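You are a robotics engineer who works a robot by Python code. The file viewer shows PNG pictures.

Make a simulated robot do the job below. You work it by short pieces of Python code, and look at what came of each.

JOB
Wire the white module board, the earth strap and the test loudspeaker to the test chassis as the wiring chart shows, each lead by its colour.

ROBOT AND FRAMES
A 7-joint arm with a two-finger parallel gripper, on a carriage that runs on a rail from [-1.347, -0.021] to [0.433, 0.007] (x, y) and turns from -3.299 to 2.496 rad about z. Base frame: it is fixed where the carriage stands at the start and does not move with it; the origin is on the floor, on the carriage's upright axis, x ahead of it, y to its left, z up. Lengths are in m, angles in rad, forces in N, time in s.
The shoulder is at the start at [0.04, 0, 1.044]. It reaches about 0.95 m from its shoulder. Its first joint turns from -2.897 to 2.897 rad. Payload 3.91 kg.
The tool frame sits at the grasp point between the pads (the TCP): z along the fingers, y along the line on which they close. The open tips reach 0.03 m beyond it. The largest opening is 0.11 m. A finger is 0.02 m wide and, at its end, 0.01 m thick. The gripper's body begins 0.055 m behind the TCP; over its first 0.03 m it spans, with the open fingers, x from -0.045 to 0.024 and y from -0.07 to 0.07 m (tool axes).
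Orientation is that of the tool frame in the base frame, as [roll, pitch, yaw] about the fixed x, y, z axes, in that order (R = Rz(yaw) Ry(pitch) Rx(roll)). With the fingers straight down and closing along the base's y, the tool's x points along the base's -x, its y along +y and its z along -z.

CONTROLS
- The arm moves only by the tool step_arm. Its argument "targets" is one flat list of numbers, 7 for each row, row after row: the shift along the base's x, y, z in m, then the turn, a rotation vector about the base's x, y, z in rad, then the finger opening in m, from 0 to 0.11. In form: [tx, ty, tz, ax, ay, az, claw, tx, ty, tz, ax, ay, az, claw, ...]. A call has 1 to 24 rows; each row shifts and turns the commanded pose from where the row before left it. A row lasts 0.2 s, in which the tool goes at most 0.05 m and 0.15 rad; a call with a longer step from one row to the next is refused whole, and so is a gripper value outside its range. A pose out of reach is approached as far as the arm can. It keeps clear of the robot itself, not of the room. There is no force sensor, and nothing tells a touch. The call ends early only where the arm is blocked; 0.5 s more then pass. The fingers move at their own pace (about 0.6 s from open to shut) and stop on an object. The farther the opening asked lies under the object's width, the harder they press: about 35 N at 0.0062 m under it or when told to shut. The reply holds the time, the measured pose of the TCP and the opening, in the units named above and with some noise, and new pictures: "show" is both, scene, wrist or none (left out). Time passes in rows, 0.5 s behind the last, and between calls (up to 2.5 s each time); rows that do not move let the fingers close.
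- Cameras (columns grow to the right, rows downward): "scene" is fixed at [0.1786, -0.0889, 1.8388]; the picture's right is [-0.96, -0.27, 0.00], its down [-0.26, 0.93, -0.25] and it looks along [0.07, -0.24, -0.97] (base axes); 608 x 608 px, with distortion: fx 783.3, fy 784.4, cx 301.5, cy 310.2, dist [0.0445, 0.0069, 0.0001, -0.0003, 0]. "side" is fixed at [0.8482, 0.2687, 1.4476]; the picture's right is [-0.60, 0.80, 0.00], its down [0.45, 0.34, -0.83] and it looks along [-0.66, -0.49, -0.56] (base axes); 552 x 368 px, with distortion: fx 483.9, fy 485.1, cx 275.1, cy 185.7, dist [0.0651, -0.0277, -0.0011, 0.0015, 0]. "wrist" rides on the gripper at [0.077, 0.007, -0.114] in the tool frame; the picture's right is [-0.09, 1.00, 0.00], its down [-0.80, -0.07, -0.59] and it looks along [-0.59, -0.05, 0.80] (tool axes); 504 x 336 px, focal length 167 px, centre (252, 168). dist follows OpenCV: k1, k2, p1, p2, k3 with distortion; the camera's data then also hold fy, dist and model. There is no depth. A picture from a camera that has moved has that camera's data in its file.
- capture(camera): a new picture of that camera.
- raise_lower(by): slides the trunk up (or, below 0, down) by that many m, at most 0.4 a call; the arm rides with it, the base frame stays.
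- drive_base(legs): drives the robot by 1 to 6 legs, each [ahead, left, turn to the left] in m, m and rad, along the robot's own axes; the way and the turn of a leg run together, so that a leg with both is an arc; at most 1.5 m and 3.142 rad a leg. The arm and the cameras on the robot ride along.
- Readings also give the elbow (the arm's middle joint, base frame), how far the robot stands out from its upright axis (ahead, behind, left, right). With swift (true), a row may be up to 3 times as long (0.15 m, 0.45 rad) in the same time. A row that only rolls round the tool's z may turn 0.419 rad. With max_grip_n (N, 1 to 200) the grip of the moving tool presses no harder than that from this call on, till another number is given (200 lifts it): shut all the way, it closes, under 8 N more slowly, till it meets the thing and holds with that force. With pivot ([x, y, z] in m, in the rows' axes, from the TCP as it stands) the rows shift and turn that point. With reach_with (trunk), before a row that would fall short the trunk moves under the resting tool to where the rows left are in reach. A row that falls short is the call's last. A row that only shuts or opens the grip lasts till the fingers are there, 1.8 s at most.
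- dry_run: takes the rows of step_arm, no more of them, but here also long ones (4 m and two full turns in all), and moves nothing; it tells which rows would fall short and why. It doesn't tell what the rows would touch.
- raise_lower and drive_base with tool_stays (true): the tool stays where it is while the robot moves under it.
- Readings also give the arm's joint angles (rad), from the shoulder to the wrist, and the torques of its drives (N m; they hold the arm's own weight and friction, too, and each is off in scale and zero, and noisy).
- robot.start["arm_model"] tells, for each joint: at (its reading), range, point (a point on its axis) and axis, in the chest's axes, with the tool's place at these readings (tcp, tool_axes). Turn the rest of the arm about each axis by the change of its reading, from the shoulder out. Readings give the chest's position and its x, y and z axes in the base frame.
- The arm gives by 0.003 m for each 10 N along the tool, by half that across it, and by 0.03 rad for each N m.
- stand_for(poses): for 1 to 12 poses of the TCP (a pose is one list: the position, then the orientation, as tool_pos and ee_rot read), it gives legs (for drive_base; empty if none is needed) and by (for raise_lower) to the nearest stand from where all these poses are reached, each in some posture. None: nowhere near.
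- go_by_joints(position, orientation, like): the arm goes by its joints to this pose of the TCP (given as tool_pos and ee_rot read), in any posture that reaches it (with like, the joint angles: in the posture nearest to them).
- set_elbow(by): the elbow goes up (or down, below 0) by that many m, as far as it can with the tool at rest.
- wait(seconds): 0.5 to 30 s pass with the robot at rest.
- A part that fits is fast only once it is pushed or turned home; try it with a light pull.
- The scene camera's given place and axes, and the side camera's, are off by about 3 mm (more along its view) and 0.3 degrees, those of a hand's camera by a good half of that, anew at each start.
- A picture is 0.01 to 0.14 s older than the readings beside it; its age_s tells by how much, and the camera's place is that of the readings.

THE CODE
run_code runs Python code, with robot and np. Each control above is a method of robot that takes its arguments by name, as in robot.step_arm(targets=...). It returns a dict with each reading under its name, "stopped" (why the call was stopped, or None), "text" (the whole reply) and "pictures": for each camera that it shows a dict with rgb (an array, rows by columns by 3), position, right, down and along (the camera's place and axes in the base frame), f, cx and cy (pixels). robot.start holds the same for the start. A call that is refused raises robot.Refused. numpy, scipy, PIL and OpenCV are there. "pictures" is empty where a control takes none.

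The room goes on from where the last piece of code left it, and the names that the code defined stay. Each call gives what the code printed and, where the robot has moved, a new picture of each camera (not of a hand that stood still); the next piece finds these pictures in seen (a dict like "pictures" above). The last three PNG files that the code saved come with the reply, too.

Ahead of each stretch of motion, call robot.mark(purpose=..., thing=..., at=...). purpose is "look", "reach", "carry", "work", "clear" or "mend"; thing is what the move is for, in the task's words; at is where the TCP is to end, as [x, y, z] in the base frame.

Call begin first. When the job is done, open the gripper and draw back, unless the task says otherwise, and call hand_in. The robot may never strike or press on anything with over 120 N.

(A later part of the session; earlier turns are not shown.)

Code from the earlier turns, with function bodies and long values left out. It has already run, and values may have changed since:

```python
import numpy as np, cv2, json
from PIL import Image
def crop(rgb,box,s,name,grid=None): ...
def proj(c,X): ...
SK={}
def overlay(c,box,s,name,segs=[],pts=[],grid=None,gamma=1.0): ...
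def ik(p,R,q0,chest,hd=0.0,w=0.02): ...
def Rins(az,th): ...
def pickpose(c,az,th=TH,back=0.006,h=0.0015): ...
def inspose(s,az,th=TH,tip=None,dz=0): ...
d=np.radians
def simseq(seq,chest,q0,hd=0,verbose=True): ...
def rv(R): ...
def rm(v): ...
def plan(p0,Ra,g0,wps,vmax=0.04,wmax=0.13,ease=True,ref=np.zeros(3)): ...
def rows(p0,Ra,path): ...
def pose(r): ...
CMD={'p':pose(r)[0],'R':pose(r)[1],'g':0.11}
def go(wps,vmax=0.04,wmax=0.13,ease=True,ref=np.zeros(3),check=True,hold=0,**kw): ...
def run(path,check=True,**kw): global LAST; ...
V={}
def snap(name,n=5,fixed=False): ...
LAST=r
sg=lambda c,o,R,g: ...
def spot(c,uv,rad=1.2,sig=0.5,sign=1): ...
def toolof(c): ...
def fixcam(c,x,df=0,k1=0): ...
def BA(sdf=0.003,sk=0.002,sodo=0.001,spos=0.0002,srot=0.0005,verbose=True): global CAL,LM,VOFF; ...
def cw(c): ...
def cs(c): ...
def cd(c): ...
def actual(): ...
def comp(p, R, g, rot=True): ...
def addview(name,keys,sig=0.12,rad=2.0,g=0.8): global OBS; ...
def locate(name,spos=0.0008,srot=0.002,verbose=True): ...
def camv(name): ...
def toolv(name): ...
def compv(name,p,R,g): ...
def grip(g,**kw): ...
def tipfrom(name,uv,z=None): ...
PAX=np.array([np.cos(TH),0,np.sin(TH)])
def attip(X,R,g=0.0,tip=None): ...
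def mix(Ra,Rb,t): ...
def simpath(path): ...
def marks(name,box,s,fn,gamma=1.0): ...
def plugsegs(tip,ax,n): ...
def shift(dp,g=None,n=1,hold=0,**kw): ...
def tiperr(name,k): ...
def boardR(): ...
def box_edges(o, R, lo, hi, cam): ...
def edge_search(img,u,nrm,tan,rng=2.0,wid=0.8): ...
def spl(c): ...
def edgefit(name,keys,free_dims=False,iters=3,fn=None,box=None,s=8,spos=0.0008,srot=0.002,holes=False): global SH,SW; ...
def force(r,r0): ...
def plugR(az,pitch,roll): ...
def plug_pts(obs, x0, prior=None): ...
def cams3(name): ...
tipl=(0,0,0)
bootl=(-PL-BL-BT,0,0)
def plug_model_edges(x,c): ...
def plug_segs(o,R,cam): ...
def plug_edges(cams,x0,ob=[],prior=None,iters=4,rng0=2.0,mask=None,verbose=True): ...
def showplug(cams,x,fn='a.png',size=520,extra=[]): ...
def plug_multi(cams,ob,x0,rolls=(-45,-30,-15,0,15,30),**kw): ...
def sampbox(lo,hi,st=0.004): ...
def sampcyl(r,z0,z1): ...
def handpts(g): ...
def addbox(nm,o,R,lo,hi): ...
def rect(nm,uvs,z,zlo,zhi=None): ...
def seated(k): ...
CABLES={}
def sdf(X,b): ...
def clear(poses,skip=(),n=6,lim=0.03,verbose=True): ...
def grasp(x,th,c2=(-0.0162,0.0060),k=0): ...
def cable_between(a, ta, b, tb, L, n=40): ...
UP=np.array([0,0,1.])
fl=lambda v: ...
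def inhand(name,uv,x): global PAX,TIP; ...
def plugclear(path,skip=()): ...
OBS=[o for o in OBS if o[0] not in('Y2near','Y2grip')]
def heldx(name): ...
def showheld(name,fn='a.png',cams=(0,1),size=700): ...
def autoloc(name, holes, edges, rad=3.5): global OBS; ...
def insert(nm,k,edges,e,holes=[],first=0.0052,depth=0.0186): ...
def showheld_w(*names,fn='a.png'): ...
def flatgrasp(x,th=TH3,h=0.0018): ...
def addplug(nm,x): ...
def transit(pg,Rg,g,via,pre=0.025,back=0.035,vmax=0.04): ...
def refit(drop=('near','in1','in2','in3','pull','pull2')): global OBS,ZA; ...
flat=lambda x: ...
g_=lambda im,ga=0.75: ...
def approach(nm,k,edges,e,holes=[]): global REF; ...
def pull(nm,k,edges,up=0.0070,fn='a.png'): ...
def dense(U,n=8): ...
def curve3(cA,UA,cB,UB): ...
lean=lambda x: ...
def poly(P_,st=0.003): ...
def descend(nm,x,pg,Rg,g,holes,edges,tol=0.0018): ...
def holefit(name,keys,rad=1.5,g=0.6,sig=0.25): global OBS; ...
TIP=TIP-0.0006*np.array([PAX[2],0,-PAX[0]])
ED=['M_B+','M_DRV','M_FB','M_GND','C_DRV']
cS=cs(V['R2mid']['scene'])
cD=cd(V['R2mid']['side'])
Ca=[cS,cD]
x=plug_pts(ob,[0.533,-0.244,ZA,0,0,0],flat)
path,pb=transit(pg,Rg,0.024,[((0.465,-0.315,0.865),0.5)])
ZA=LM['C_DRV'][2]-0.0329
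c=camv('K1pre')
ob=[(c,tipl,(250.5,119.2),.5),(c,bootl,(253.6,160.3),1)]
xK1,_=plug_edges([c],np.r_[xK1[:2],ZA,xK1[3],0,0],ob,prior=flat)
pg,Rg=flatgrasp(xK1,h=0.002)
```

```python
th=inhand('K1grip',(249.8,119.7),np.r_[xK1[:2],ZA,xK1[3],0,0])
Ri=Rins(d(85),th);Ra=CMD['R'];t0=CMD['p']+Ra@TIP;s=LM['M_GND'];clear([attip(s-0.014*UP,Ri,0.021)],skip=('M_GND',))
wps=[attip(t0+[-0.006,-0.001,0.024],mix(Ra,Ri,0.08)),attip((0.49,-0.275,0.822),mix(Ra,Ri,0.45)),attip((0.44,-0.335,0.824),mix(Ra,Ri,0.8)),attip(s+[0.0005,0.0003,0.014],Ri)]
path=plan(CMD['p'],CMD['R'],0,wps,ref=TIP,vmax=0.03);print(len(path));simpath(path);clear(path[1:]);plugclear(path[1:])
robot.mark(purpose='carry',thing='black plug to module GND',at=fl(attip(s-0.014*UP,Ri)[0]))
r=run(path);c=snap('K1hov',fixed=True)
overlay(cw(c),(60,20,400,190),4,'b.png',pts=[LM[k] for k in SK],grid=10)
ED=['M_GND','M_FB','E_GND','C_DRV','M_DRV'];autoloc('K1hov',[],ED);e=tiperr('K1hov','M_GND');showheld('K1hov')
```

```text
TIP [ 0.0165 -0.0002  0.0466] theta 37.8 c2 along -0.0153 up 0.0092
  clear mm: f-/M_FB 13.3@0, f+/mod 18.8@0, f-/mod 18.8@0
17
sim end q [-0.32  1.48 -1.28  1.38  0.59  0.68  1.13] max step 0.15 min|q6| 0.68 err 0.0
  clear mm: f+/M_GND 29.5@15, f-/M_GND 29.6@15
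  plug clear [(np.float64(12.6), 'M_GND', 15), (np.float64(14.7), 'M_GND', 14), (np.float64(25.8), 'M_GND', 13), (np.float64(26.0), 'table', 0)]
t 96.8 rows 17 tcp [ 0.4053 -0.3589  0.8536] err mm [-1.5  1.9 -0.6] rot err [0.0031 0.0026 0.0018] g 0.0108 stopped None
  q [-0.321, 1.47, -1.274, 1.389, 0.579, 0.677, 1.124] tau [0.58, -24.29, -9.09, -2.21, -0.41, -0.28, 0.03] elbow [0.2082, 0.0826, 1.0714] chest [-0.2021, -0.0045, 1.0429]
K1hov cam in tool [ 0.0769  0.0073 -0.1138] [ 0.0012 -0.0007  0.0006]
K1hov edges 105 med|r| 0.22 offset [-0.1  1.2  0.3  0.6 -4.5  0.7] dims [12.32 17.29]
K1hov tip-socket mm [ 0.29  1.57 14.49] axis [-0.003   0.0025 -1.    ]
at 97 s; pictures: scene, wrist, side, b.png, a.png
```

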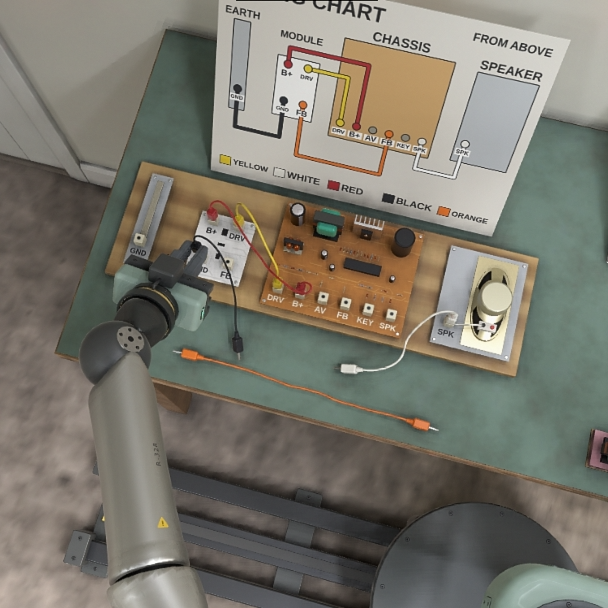

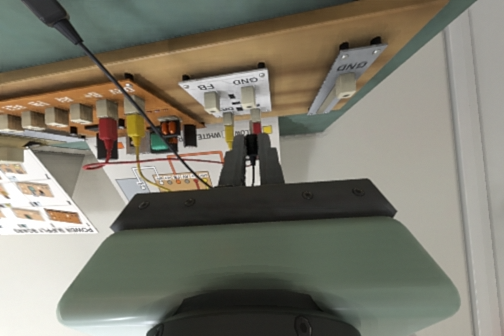

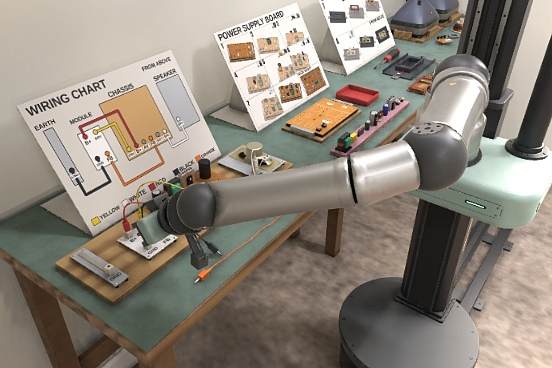

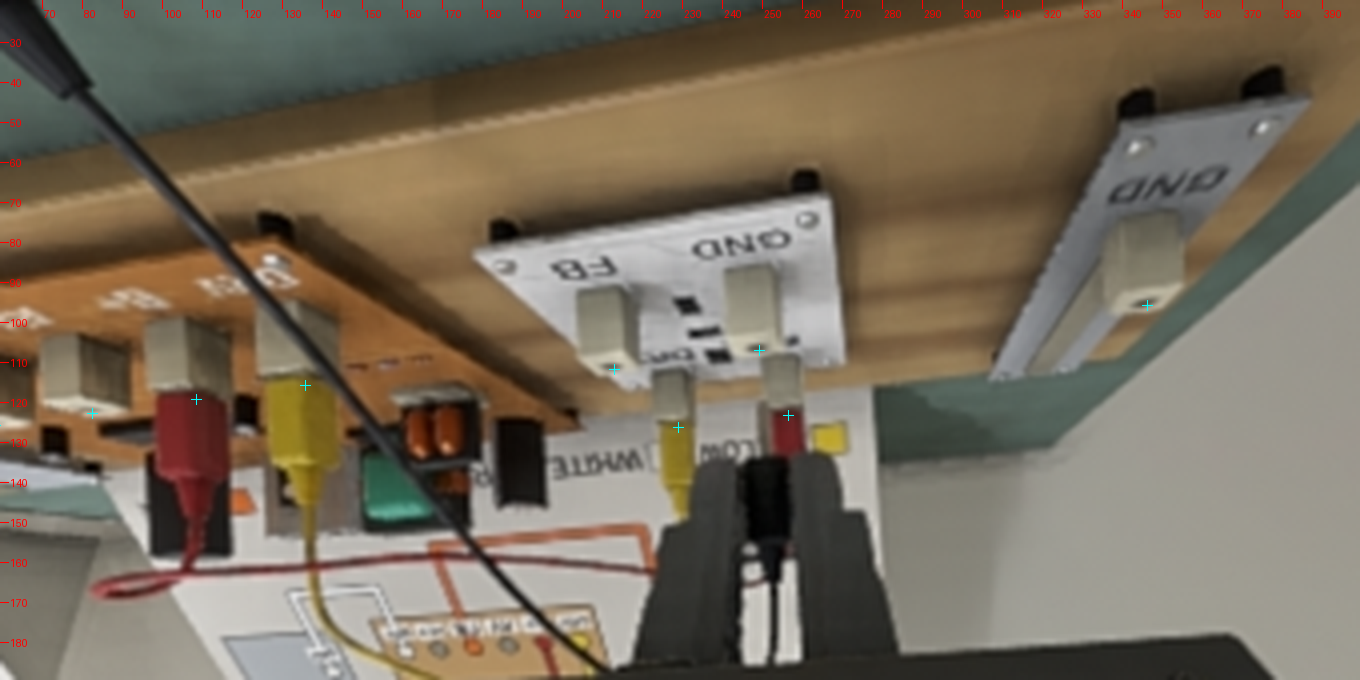

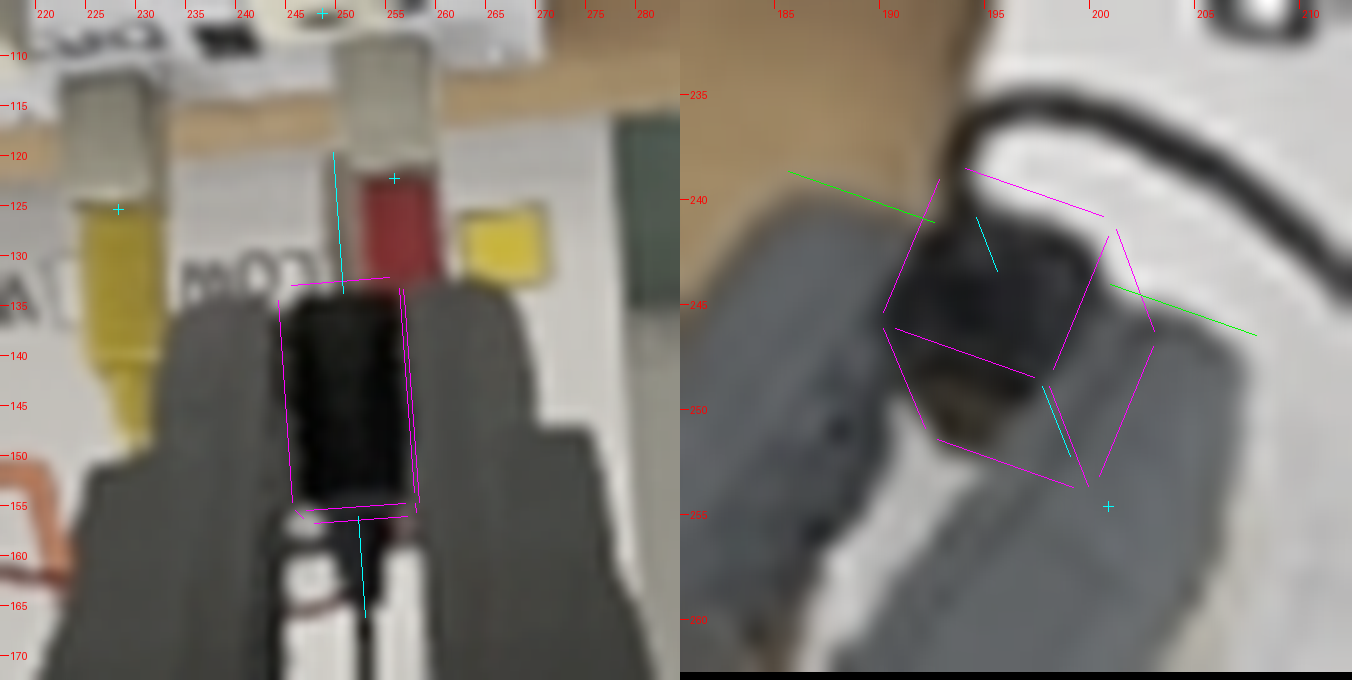

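```python
TIP=TIP+0.0008*np.array([PAX[2],0,-PAX[0]]);ED=['M_GND','M_FB','E_GND','C_B+','C_AV','M_DRV'];autoloc('K1hov',[],ED);e=tiperr('K1hov','M_GND')
THING='black plug into module GND'
e=approach('K1','M_GND',ED,e);showheld('K1near','b.png')
if np.linalg.norm(e[:2])<0.0012: insert('K1','M_GND',ED[1:],e,depth=0.0193)
```

```text
K1hov edges 132 med|r| 0.23 offset [ 0.1  1.   0.2  0.7 -2.9 -0.7] dims [12.35 17.48]
K1hov tip-socket mm [ 0.36  2.49 14.31] axis [-0.0016  0.0023 -1.    ]
t 97.7 rows 2 tcp [ 0.4053 -0.3624  0.843 ] err mm [-1.1  0.8  0.6] rot err [0.0039 0.     0.002 ] g 0.0108 stopped None
  q [-0.309, 1.487, -1.265, 1.377, 0.585, 0.667, 1.134] tau [0.5, -24.41, -9.36, -1.98, -0.5, -0.19, -0.05] elbow [0.2079, 0.0795, 1.0646] chest [-0.2021, -0.0045, 1.0429]
K1near cam in tool [ 0.0767  0.0078 -0.1126] [ 0.0024 -0.0011 -0.0009]
K1near edges 140 med|r| 0.19 offset [-0.7  0.6 -0.4 -0.4 -1.2 -1.5] dims [12.35 17.69]
K1near tip-socket mm [-0.1  -1.32  2.55] axis [-0.0001  0.004  -1.    ]
at 98 s; pictures: scene, wrist, side, b.png
```

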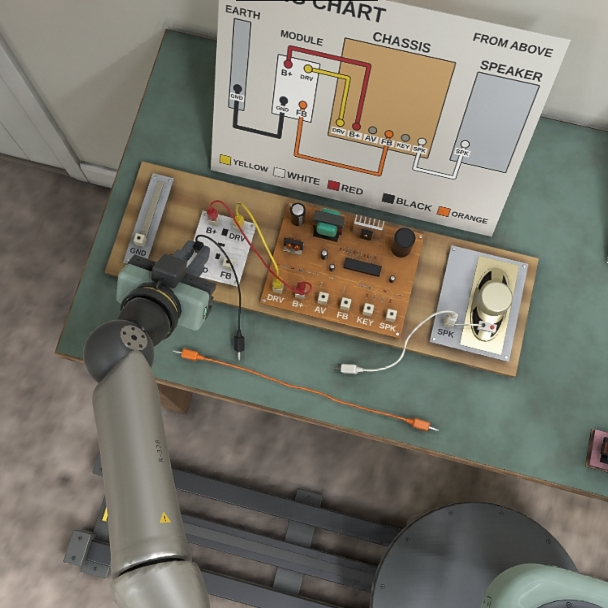

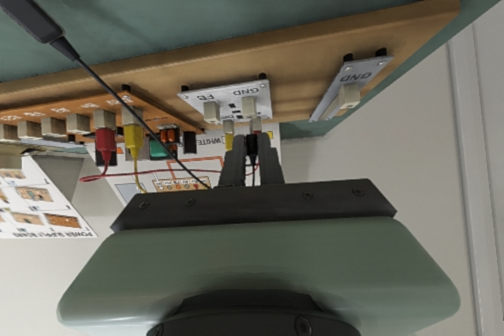

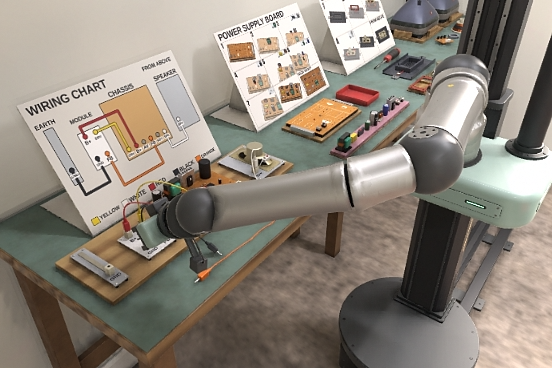

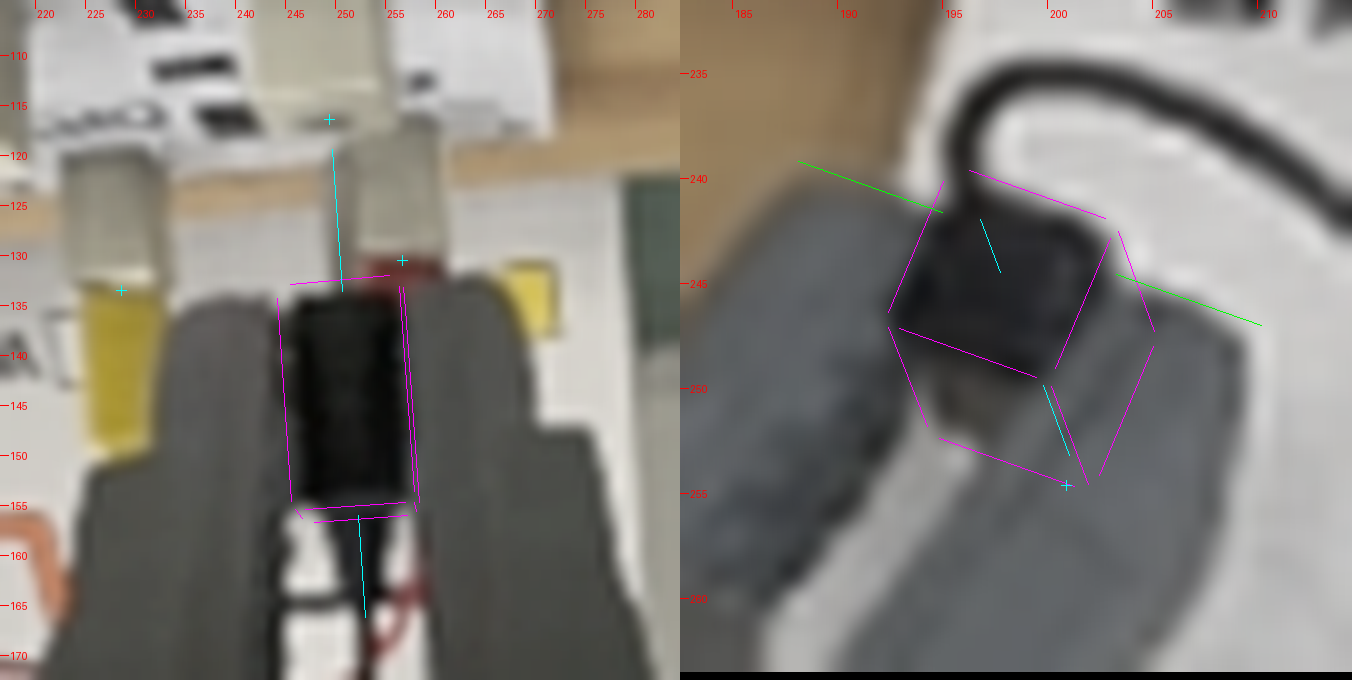

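```python
REF=shift([0.0001,0.0010,-0.0012],n=1);snap('K1near2');autoloc('K1near2',[],ED);e=tiperr('K1near2','M_GND')
if np.linalg.norm(e[:2])<0.0009: insert('K1','M_GND',ED[1:],e*np.array([1,0.5,1]),depth=0.0193)
```

```text
t 98.3 rows 1 tcp [ 0.4053 -0.3614  0.8417] err mm [-1.2  0.8  0.5] rot err [0.003  0.0013 0.0014] g 0.0108 stopped None
  q [-0.312, 1.489, -1.264, 1.381, 0.585, 0.665, 1.136] tau [0.88, -24.91, -9.63, -2.02, -0.5, -0.18, 0.0] elbow [0.2094, 0.0793, 1.0638] chest [-0.2022, -0.0044, 1.0429]
K1near2 cam in tool [ 0.0773  0.0074 -0.1117] [0.0012 0.0001 0.0002]
K1near2 edges 139 med|r| 0.16 offset [-0.6  1.6 -0.3 -0.4 -1.7 -0.9] dims [12.39 17.76]
K1near2 tip-socket mm [-0.4  -0.72  1.22] axis [-0.0003  0.0042 -1.    ]
t 99.3 rows 3 tcp [ 0.405  -0.3621  0.8356] err mm [-1.9 -0.2  0.8] rot err [ 0.0022  0.0039 -0.0007] g 0.0108 stopped None
  q [-0.311, 1.501, -1.264, 1.372, 0.585, 0.668, 1.147] tau [-0.18, -23.17, -8.4, -2.93, -0.01, -0.42, 0.06] elbow [0.2104, 0.0781, 1.0576] chest [-0.2024, -0.0044, 1.043]
force on the thing N [ 2.1 -0.1 -3. ]
K1in1 cam in tool [ 0.0783  0.0085 -0.1148] [ 0.0022 -0.0012 -0.0004]
K1in1 edges 116 med|r| 0.17 offset [-1.3  1.3  1.2 -0.3 -2.7 -1.3] dims [12.35 17.61]
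K1in1 tip-socket mm [-0.29 -0.02 -3.97] axis [-0.0035  0.002  -1.    ]
t 100.5 rows 5 tcp [ 0.4049 -0.3607  0.8259] err mm [-2.   1.2  5.2] rot err [-0.0069  0.0028 -0.0014] g 0.0108 stopped None
  q [-0.311, 1.525, -1.26, 1.363, 0.585, 0.661, 1.168] tau [0.39, -19.53, -3.0, -3.85, 1.14, -0.18, -0.08] elbow [0.2093, 0.0779, 1.0481] chest [-0.2034, -0.0028, 1.0427]
force on the thing N [  4.1  -1.6 -13.8]
K1in2 cam in tool [ 0.0777  0.0085 -0.114 ] [ 0.003  -0.0029 -0.0004]
K1in2 edges 113 med|r| 0.3 offset [-0.8  1.   1.3  0.5 -2.3 -2.1] dims [12.46 16.92]
K1in2 tip-socket mm [ -0.15  -0.2  -13.31] axis [-0.0024 -0.0097 -1.    ]
at 101 s; pictures: scene, wrist, side, a.png
```

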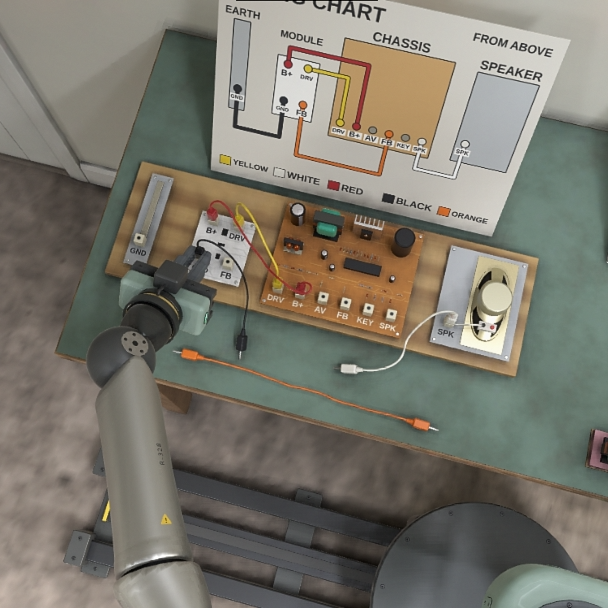

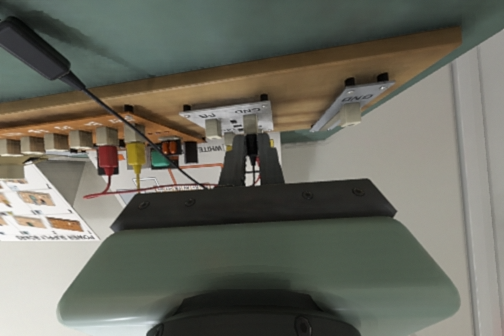

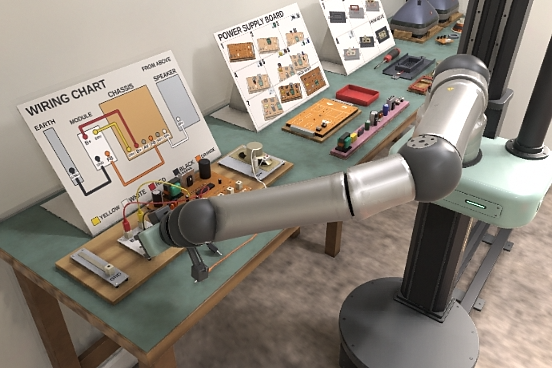

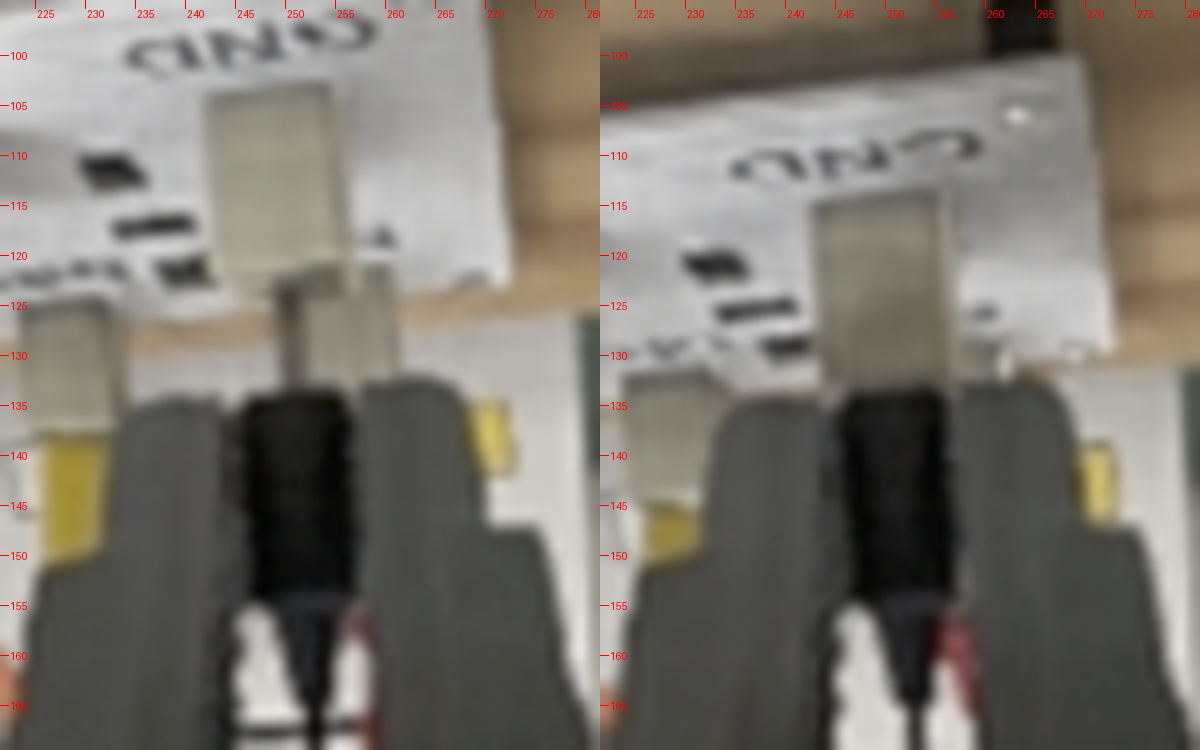

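```python
pull('K1','M_GND',ED[1:],up=0.0076)
c=V['K1pull'];crop(g_(c['rgb'],0.55),(0,0,110,110),8,'b.png',5)
def pair(name,bs,bd,fn,s=12,ga=0.6):
    crop(g_(V[name]['scene']['rgb'],ga),bs,s,'/tmp/t.bmp',5);a=Image.open('/tmp/t.bmp').copy();crop(g_(V[name]['side']['rgb'],ga),bd,s,'/tmp/t.bmp',5);b=Image.open('/tmp/t.bmp').copy()
    im=Image.new('RGB',(a.width+b.width,max(a.height,b.height)));im.paste(a,(0,0));im.paste(b,(a.width,0));im.save(fn)
pair('K1pull',(220,315,265,370),(190,225,240,275),'c.png')
```

```text
t 101.4 rows 2 tcp [ 0.405  -0.3611  0.8262] err mm [-1.9  0.8 -2.1] rot err [ 0.0004  0.0065 -0.0039] g 0.0108 stopped None
  q [-0.307, 1.515, -1.257, 1.365, 0.585, 0.667, 1.161] tau [-0.54, -26.96, -11.19, -3.71, -0.81, -0.81, 0.0] elbow [0.2103, 0.0767, 1.0529] chest [-0.2036, -0.0038, 1.0423]
force on the thing N [2.  1.1 3.9]
K1pull cam in tool [ 0.0769  0.009  -0.1131] [ 0.0024 -0.0013 -0.0013]
K1pull edges 105 med|r| 0.25 offset [-1.8  0.6  0.   0.1 -3.9 -4.2] dims [12.42 17.51]
K1pull tip-socket mm [ -0.16  -0.15 -13.85] axis [-0.0042 -0.0007 -1.    ]
at 101 s; pictures: scene, wrist, side, a.png, b.png, c.png
```

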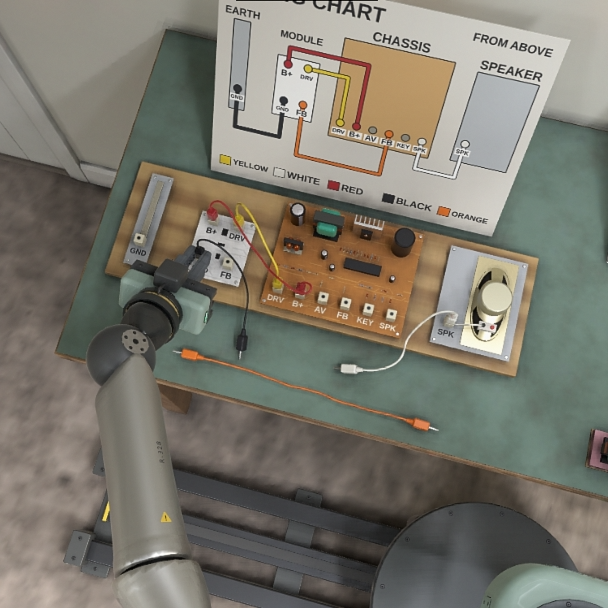

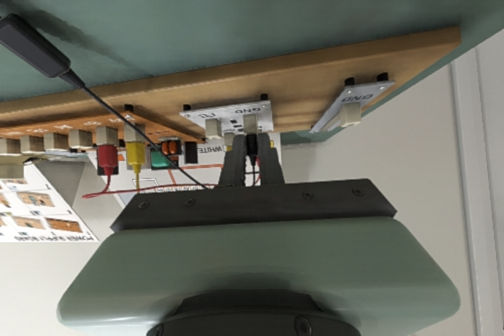

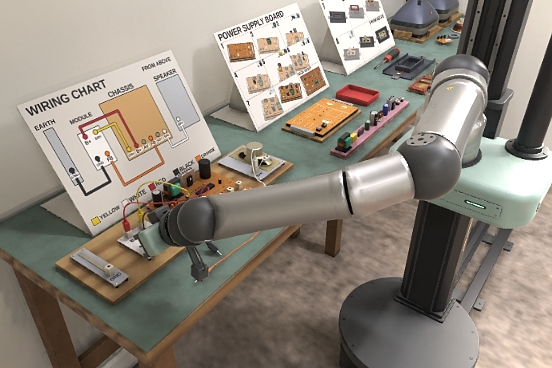

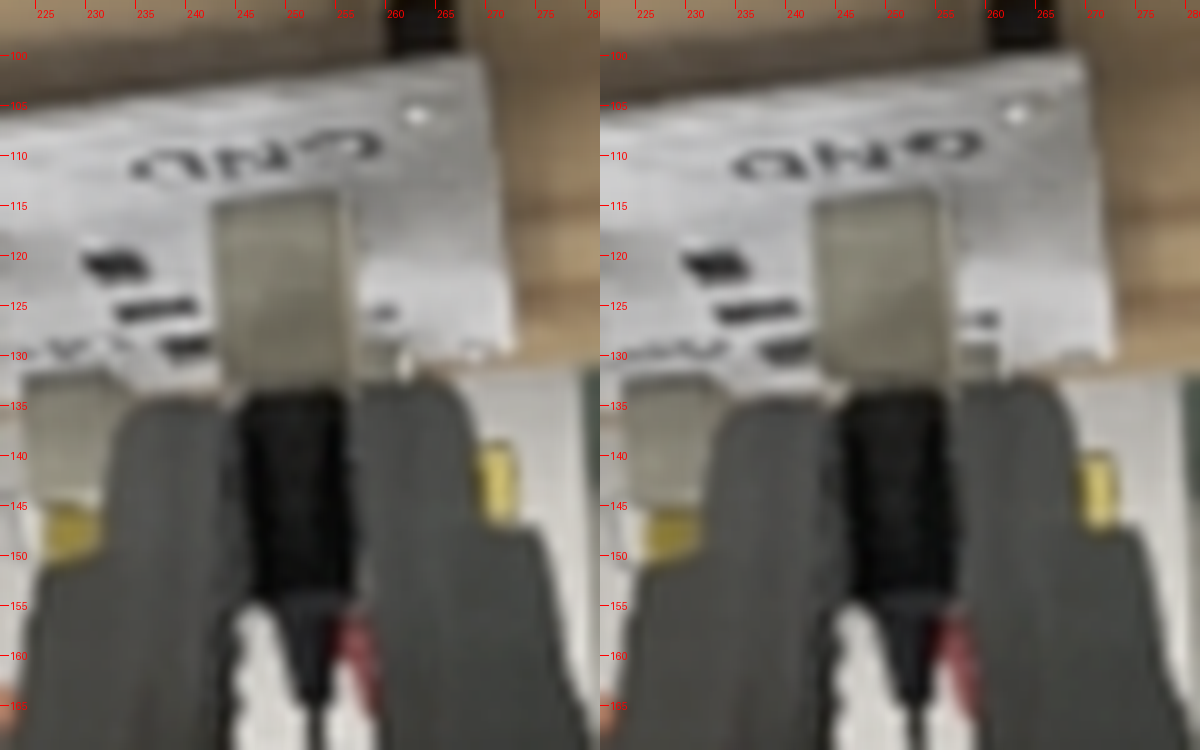

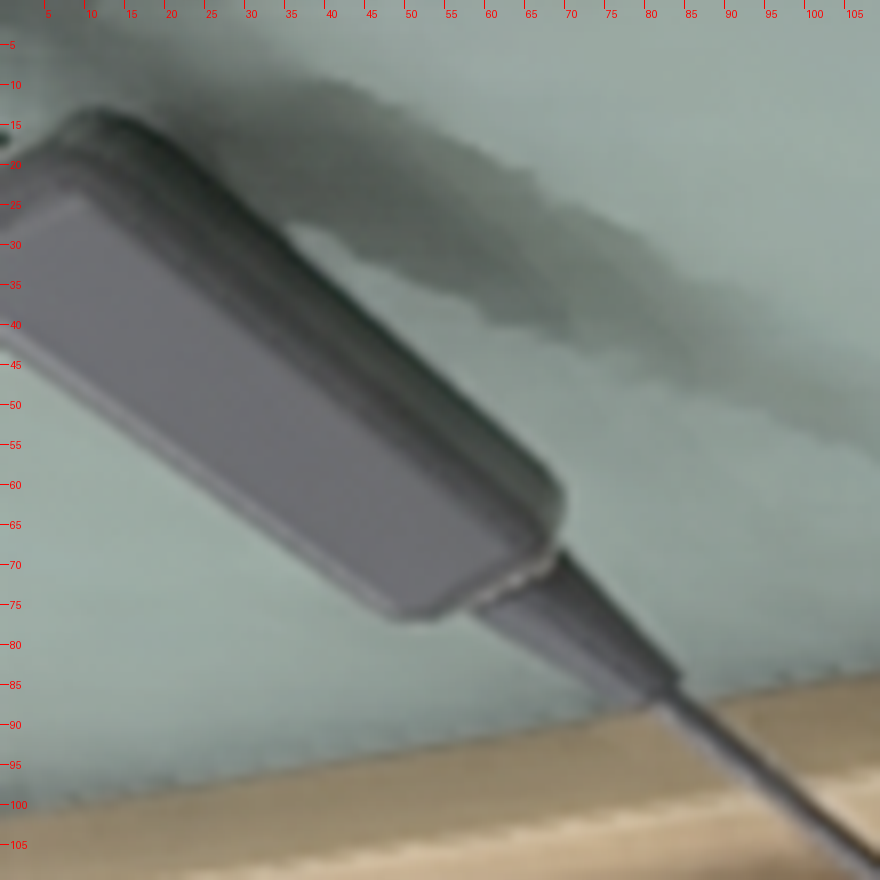

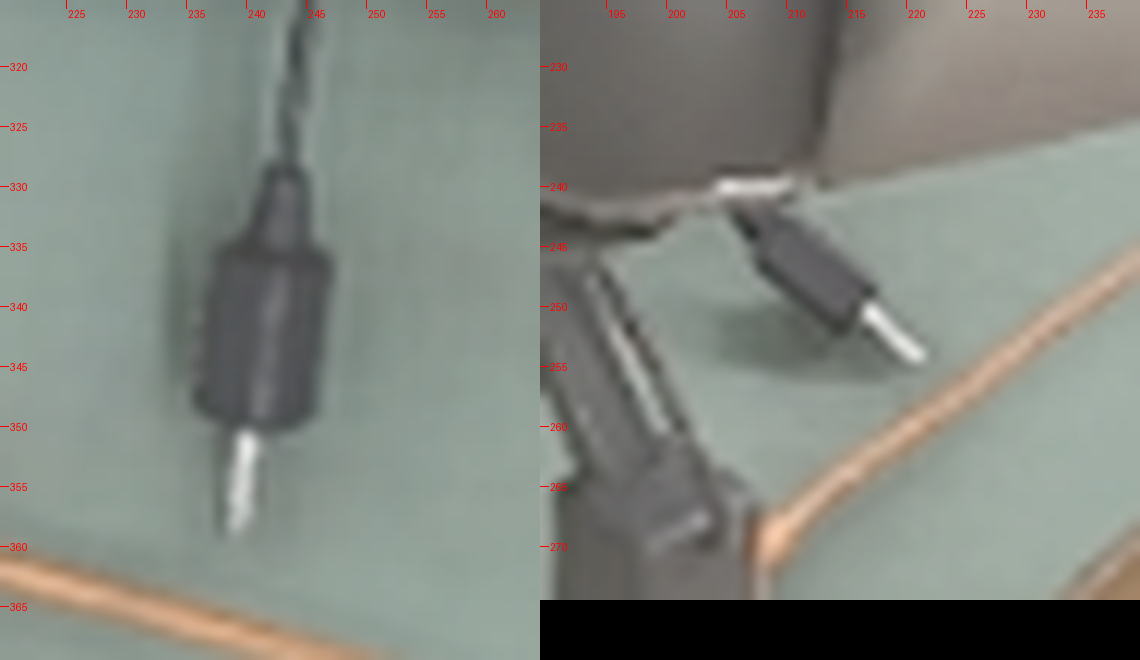

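```python
C3=cams3('K1pull');BW=0.0116
ob=[(C3[0],bootl,(82.5,86),1.2),(C3[1],tipl,(239,359.5),.5),(C3[1],bootl,(243.6,328.3),.7),(C3[2],tipl,(221.8,254.6),.5)]
xK2=plug_multi(C3,ob,[0.315,-0.262,0.761,d(95),d(30),0],rolls=(-45,-30,30),prior=lean,rng0=3);showplug(C3,xK2)
Rp=plugR(*xK2[3:]);CABLES['black']=cable_between(LM['M_GND']+0.032*UP,UP,xK2[:3]-0.046*Rp[:,0],-Rp[:,0],0.19)
for k in (-1,0,1):
    pg,Rg=grasp(xK2,d(40),(-0.0166,0.007),k);print(k,'tool z',Rg[:,2].round(2),'x',Rg[:,0].round(2));clear([(pg,Rg,0.022)]);print(ik(pg,Rg,LAST['joint angles'],LAST['chest position']))
```

```text
pts fit [ 0.3151 -0.2656  0.7615] [95.7 24.8  0. ] res [ 0.1  0.2  0.1  0.9  0.2 -0.6 -0.4  0.3  0.  -0.2  0. ]
edge fit tip [ 0.3154 -0.2662  0.7605] az,pitch,roll [ 95.7  26.2 -53.7] n 77 score 47.3 sd [0.3 0.2 0.3] [0.8 0.8 1.1]
edge fit tip [ 0.3154 -0.2662  0.7607] az,pitch,roll [ 95.7  26.6 -19. ] n 53 score 21.5 sd [0.3 0.2 0.3] [0.8 0.8 1.1]
edge fit tip [ 0.3154 -0.2662  0.7605] az,pitch,roll [95.6 26.1 35.9] n 78 score 46.7 sd [0.3 0.2 0.3] [0.8 0.8 1.1]
-1 tool z [0.37 0.89 0.27] x [-0.42  0.42 -0.8 ]
  clear mm: wrist/table -29.4@0, body/table -29.4@0, f-/table -29.2@0, box/table -13.6@0, f+/table -13.6@0, box/chas -10.9@0
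(array([ 0.99029807,  1.69892869,  0.23125378,  0.76134315, -2.01161691, -2.00713   ,  1.32464363]), np.float64(9.443745613567633e-06))
0 tool z [ 0.58  0.44 -0.69] x [-0.6  0.8  0. ]
  clear mm: f-/table -2.9@0, body/C_AV -1.9@0, box/plug@C_DRV -1.2@0, box/red -0.2@0, body/chas -0.1@0, body/red 0.0@0
(array([ 1.47789462,  1.19748216,  0.88273017,  1.76244009,  0.00288034,  0.45960909, -0.09239401]), np.float64(5.25150394662651e-07))
1 tool z [-0.48  0.26 -0.84] x [0.29 0.95 0.13]
  clear mm: f+/table 0.0@0, box/black 11.5@0, f+/black 11.6@0, f-/black 11.6@0, f-/table 17.0@0, wrist/black 18.7@0
(array([ 0.18464149,  1.35575592, -0.82915316,  0.96103672,  0.69033852,  1.67294571,  0.9540135 ]), np.float64(6.035663922045757e-06))
at 101 s; pictures: a.png
```

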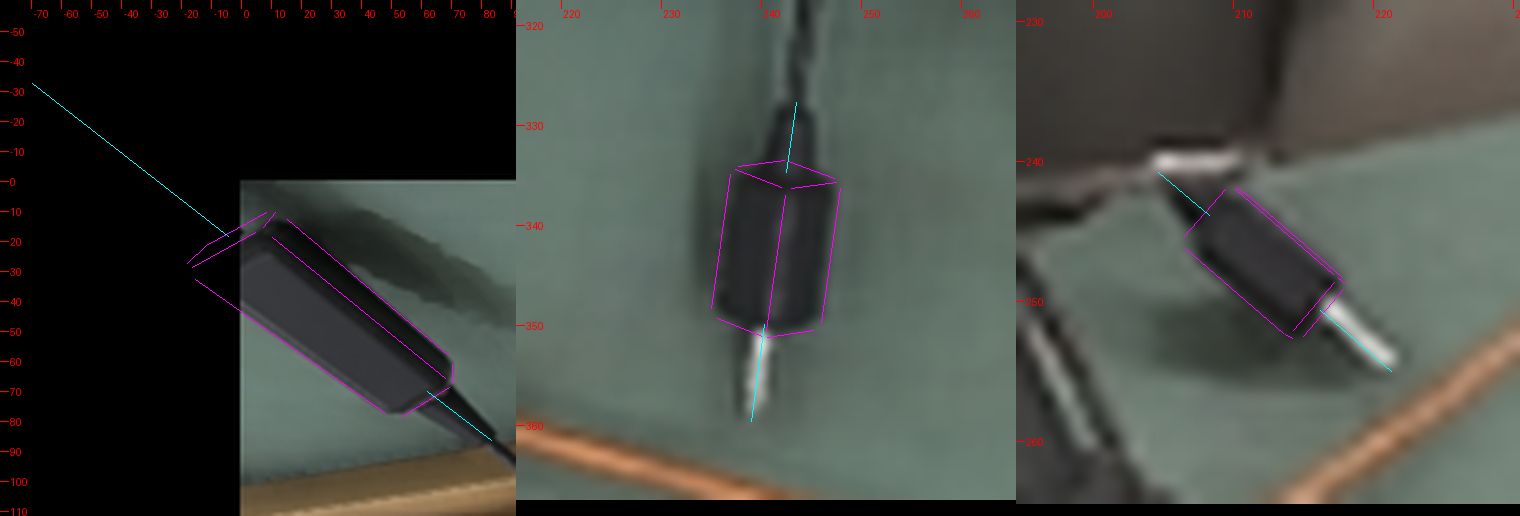

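```python
xK2[5]=d(36.1)
for ro in (36,30):
  for th_ in (32,38):
    for c2 in ((-0.0166,0.007),(-0.018,0.008)):
        pg,Rg=grasp(np.r_[xK2[:5],d(ro)],d(th_),c2);print(ro,th_,c2,end=' ');clear([(pg,Rg,0.019)],n=3)
```

```text
36 32 (-0.0166, 0.007)   clear mm: f+/table 3.2@0, f-/black 11.3@0, f+/black 11.3@0
36 32 (-0.018, 0.008)   clear mm: f+/table 4.6@0, f+/black 10.9@0, f-/black 10.9@0
36 38 (-0.0166, 0.007)   clear mm: f+/table 1.5@0, f-/black 10.6@0, f+/black 10.6@0
36 38 (-0.018, 0.008)   clear mm: f+/table 2.8@0, f+/black 10.3@0, f-/black 10.3@0
30 32 (-0.0166, 0.007)   clear mm: f+/table 4.6@0, f-/black 11.3@0, f+/black 11.3@0
30 32 (-0.018, 0.008)   clear mm: f+/table 6.0@0, f+/black 10.9@0, f-/black 10.9@0
30 38 (-0.0166, 0.007)   clear mm: f+/table 2.7@0, f+/black 10.6@0, f-/black 10.6@0
30 38 (-0.018, 0.008)   clear mm: f+/table 4.1@0, f-/black 10.3@0, f+/black 10.3@0
at 101 s; pictures: none, as the robot has not moved
```

```python
TH6=d(36);c2K=(-0.0178,0.0075)
pg,Rg=grasp(np.r_[xK2[:5],d(33)],TH6,c2K);clear([(pg,Rg,0.019)])
def transit(pg,Rg,g,via,pre=0.025,back=0.035,vmax=0.04,f=0.4):
    p0,Ra=CMD['p'].copy(),CMD['R'].copy()
    w=[(p0-back*Ra[:,2]+[0,0,0.003],Ra,0.021)]+[(np.array(v,float),mix(Ra,Rg,t),g+0.002) for v,t in via]+[(pg-pre*(f*Rg[:,2]+(1-f)*-UP),Rg,g+0.002)]
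    path=plan(p0,Ra,0.021,w,vmax=vmax);print(len(path),'rows');L=clear(path);simpath(path);t=robot.dry_run(targets=rows(p0,Ra,path[:24]))['text'];print(t)
    return path,w[0][0],(L[0][1][0] if L else 0.03)>0.004 and 'every row' in t
path,pb,ok=transit(pg,Rg,0.019,[((0.378,-0.302,0.845),0.55)],pre=0.028,back=0.03,f=1.0)
if ok:
    robot.mark(purpose='clear',thing='black plug in module GND',at=fl(pb));r=grip(0.021)
    robot.mark(purpose='reach',thing='black lead, plug for earth GND',at=fl(pg))
    r=run(path);c=snap('K2pre',fixed=True)
    overlay(cw(c),(60,60,440,260),3,'a.png',pts=[LM[k] for k in SK],grid=10);showplug(cams3('K2pre'),xK2,'b.png')
```

```text
clear mm: f+/table 3.6@0, f-/black 10.4@0, f+/black 10.4@0, f-/table 17.8@0, box/black 18.2@0
11 rows
  clear mm: f-/plug@M_GND 8.7@0, f+/plug@M_GND 9.4@0, f-/black 14.9@0, f+/black 16.4@0, box/black 23.6@10, f+/table 27.4@10
sim end q [ 0.15  1.32 -0.88  0.97  0.68  1.65  0.92] max step 0.11 min|q6| 0.69 err 0.0
every row is in reach
t 102.1 rows 1 tcp [ 0.4073 -0.3607  0.8299] err mm [0.4 1.2 1.6] rot err [-0.0042 -0.0006  0.0037] g 0.0207 stopped None
  q [-0.312, 1.513, -1.258, 1.372, 0.585, 0.654, 1.161] tau [1.0, -24.22, -9.25, -2.32, -0.47, -0.27, -0.02] elbow [0.212, 0.08, 1.0544] chest [-0.2037, -0.0036, 1.0427]
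t 104.7 rows 11 tcp [ 0.3452 -0.2986  0.8235] err mm [-0.1  0.7 -0. ] rot err [-0.001  -0.001   0.0003] g 0.0207 stopped None
  q [0.14, 1.321, -0.89, 0.981, 0.689, 1.646, 0.906] tau [1.11, -27.39, -5.31, -5.09, -0.22, 0.6, -0.02] elbow [0.2074, -0.0841, 1.1115] chest [-0.2023, -0.0028, 1.0435]
K2pre cam in tool [ 0.0759  0.0077 -0.1133] [ 0.0012 -0.0005 -0.0021]
at 105 s; pictures: scene, wrist, side, a.png, b.png
```

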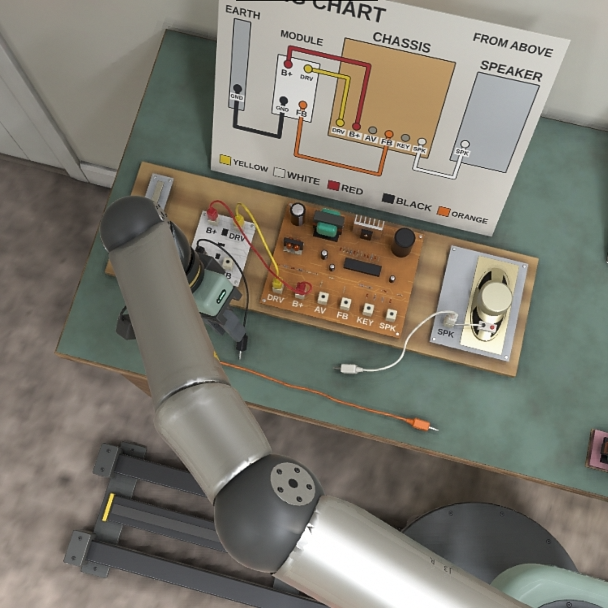

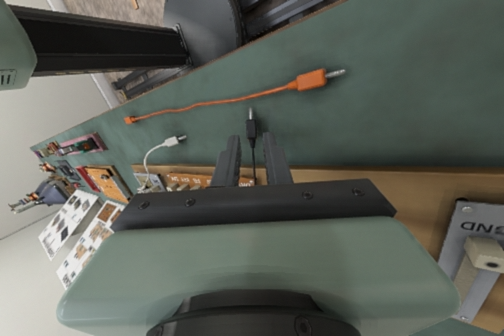

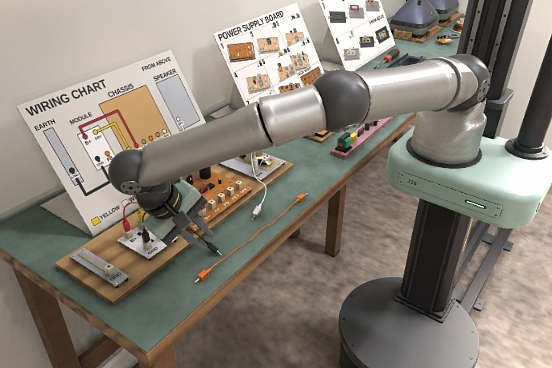

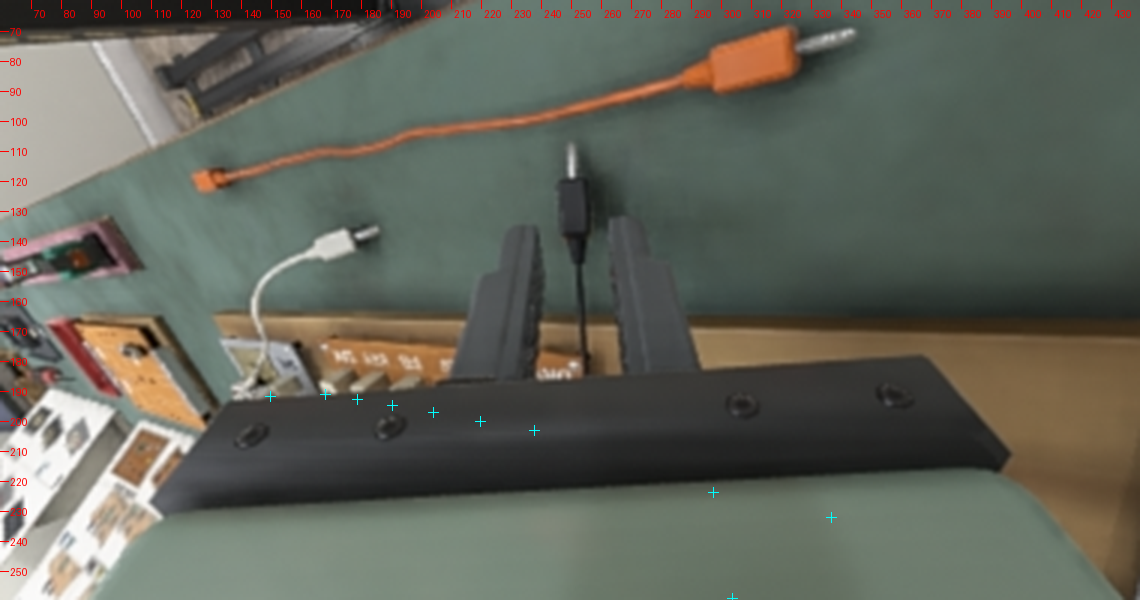

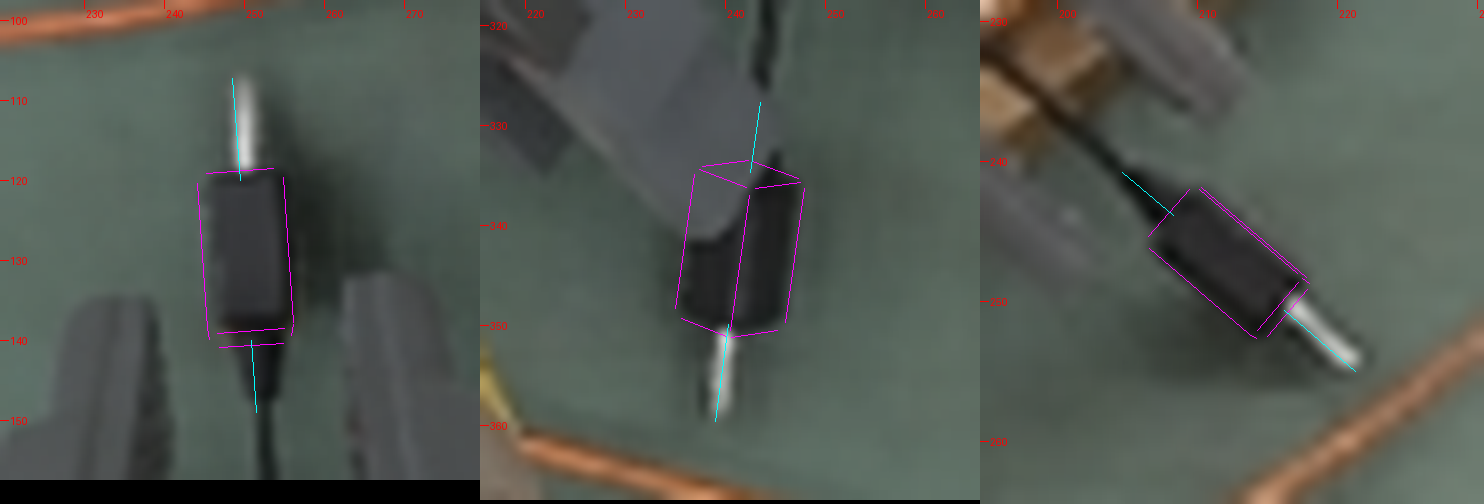

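```python
VOFF['K2pre']=np.zeros(6);u0=proj(camv('K2pre'),LM['E_GND']);u=spot(V['K2pre'],u0,4,1.5);print(u0,u);OBS=[o for o in OBS if o[0]!='K2pre']+[('K2pre','E_GND',u,0.5)];locate('K2pre')
Ca=[camv('K1pull'),cs(V['K1pull']['scene']),cd(V['K2pre']['side']),camv('K2pre')]
ob=[(Ca[0],bootl,(82.5,86),1.2),(Ca[1],tipl,(239,359.5),.5),(Ca[1],bootl,(243.6,328.3),.7),(Ca[2],tipl,(221.8,254.6),.5),(Ca[3],tipl,(249.7,106.8),.8),(Ca[3],bootl,(252,148),1)]
xK2,_=plug_edges(Ca,xK2,ob,prior=lean);showplug(Ca,xK2,'b.png',size=400)
pg,Rg=grasp(np.r_[xK2[:5],d(33)],TH6,c2K);clear([(pg,Rg,0.019)])
go([(pg+np.array([0.0003,0.0001,0.0004]),Rg,0.019)],vmax=0.012);snap('K2down',fixed=True);VOFF['K2down']=np.zeros(6);print((toolv('K2down')[0]-pg)*1e3,proj(camv('K2down'),LM['E_GND']))
showplug(cams3('K2down'),xK2)
```

```text
[491.77629085 266.91919729] [491.85629085 264.59919729]
K2pre offset [-0.3  1.  -0.2  0.7  0.  -1. ] rms px 0.17 1
edge fit tip [ 0.3155 -0.2669  0.7607] az,pitch,roll [95.4 26.4 35.4] n 106 score 41.4 sd [0.3 0.1 0.3] [0.8 0.7 1. ]
  clear mm: f+/table 3.9@0, f+/black 9.9@0, f-/black 10.2@0, box/black 17.7@0, f-/table 18.0@0
t 105.9 rows 4 tcp [ 0.3332 -0.2932  0.7985] err mm [ 0.6  1.5 -1.4] rot err [ 0.003  -0.0006  0.0042] g 0.0197 stopped None
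  q [0.117, 1.33, -0.876, 1.059, 0.696, 1.58, 0.887] tau [1.45, -26.73, -5.25, -5.4, -0.24, 0.63, -0.03] elbow [0.208, -0.0778, 1.1126] chest [-0.2024, -0.0029, 1.0435]
K2down cam in tool [ 0.0779  0.0067 -0.1145] [ 0.0031 -0.0023 -0.0016]
[ 1.4931796   2.17675168 -0.52277968] [547.84684987 323.20424039]
at 106 s; pictures: scene, wrist, side, b.png, a.png
```

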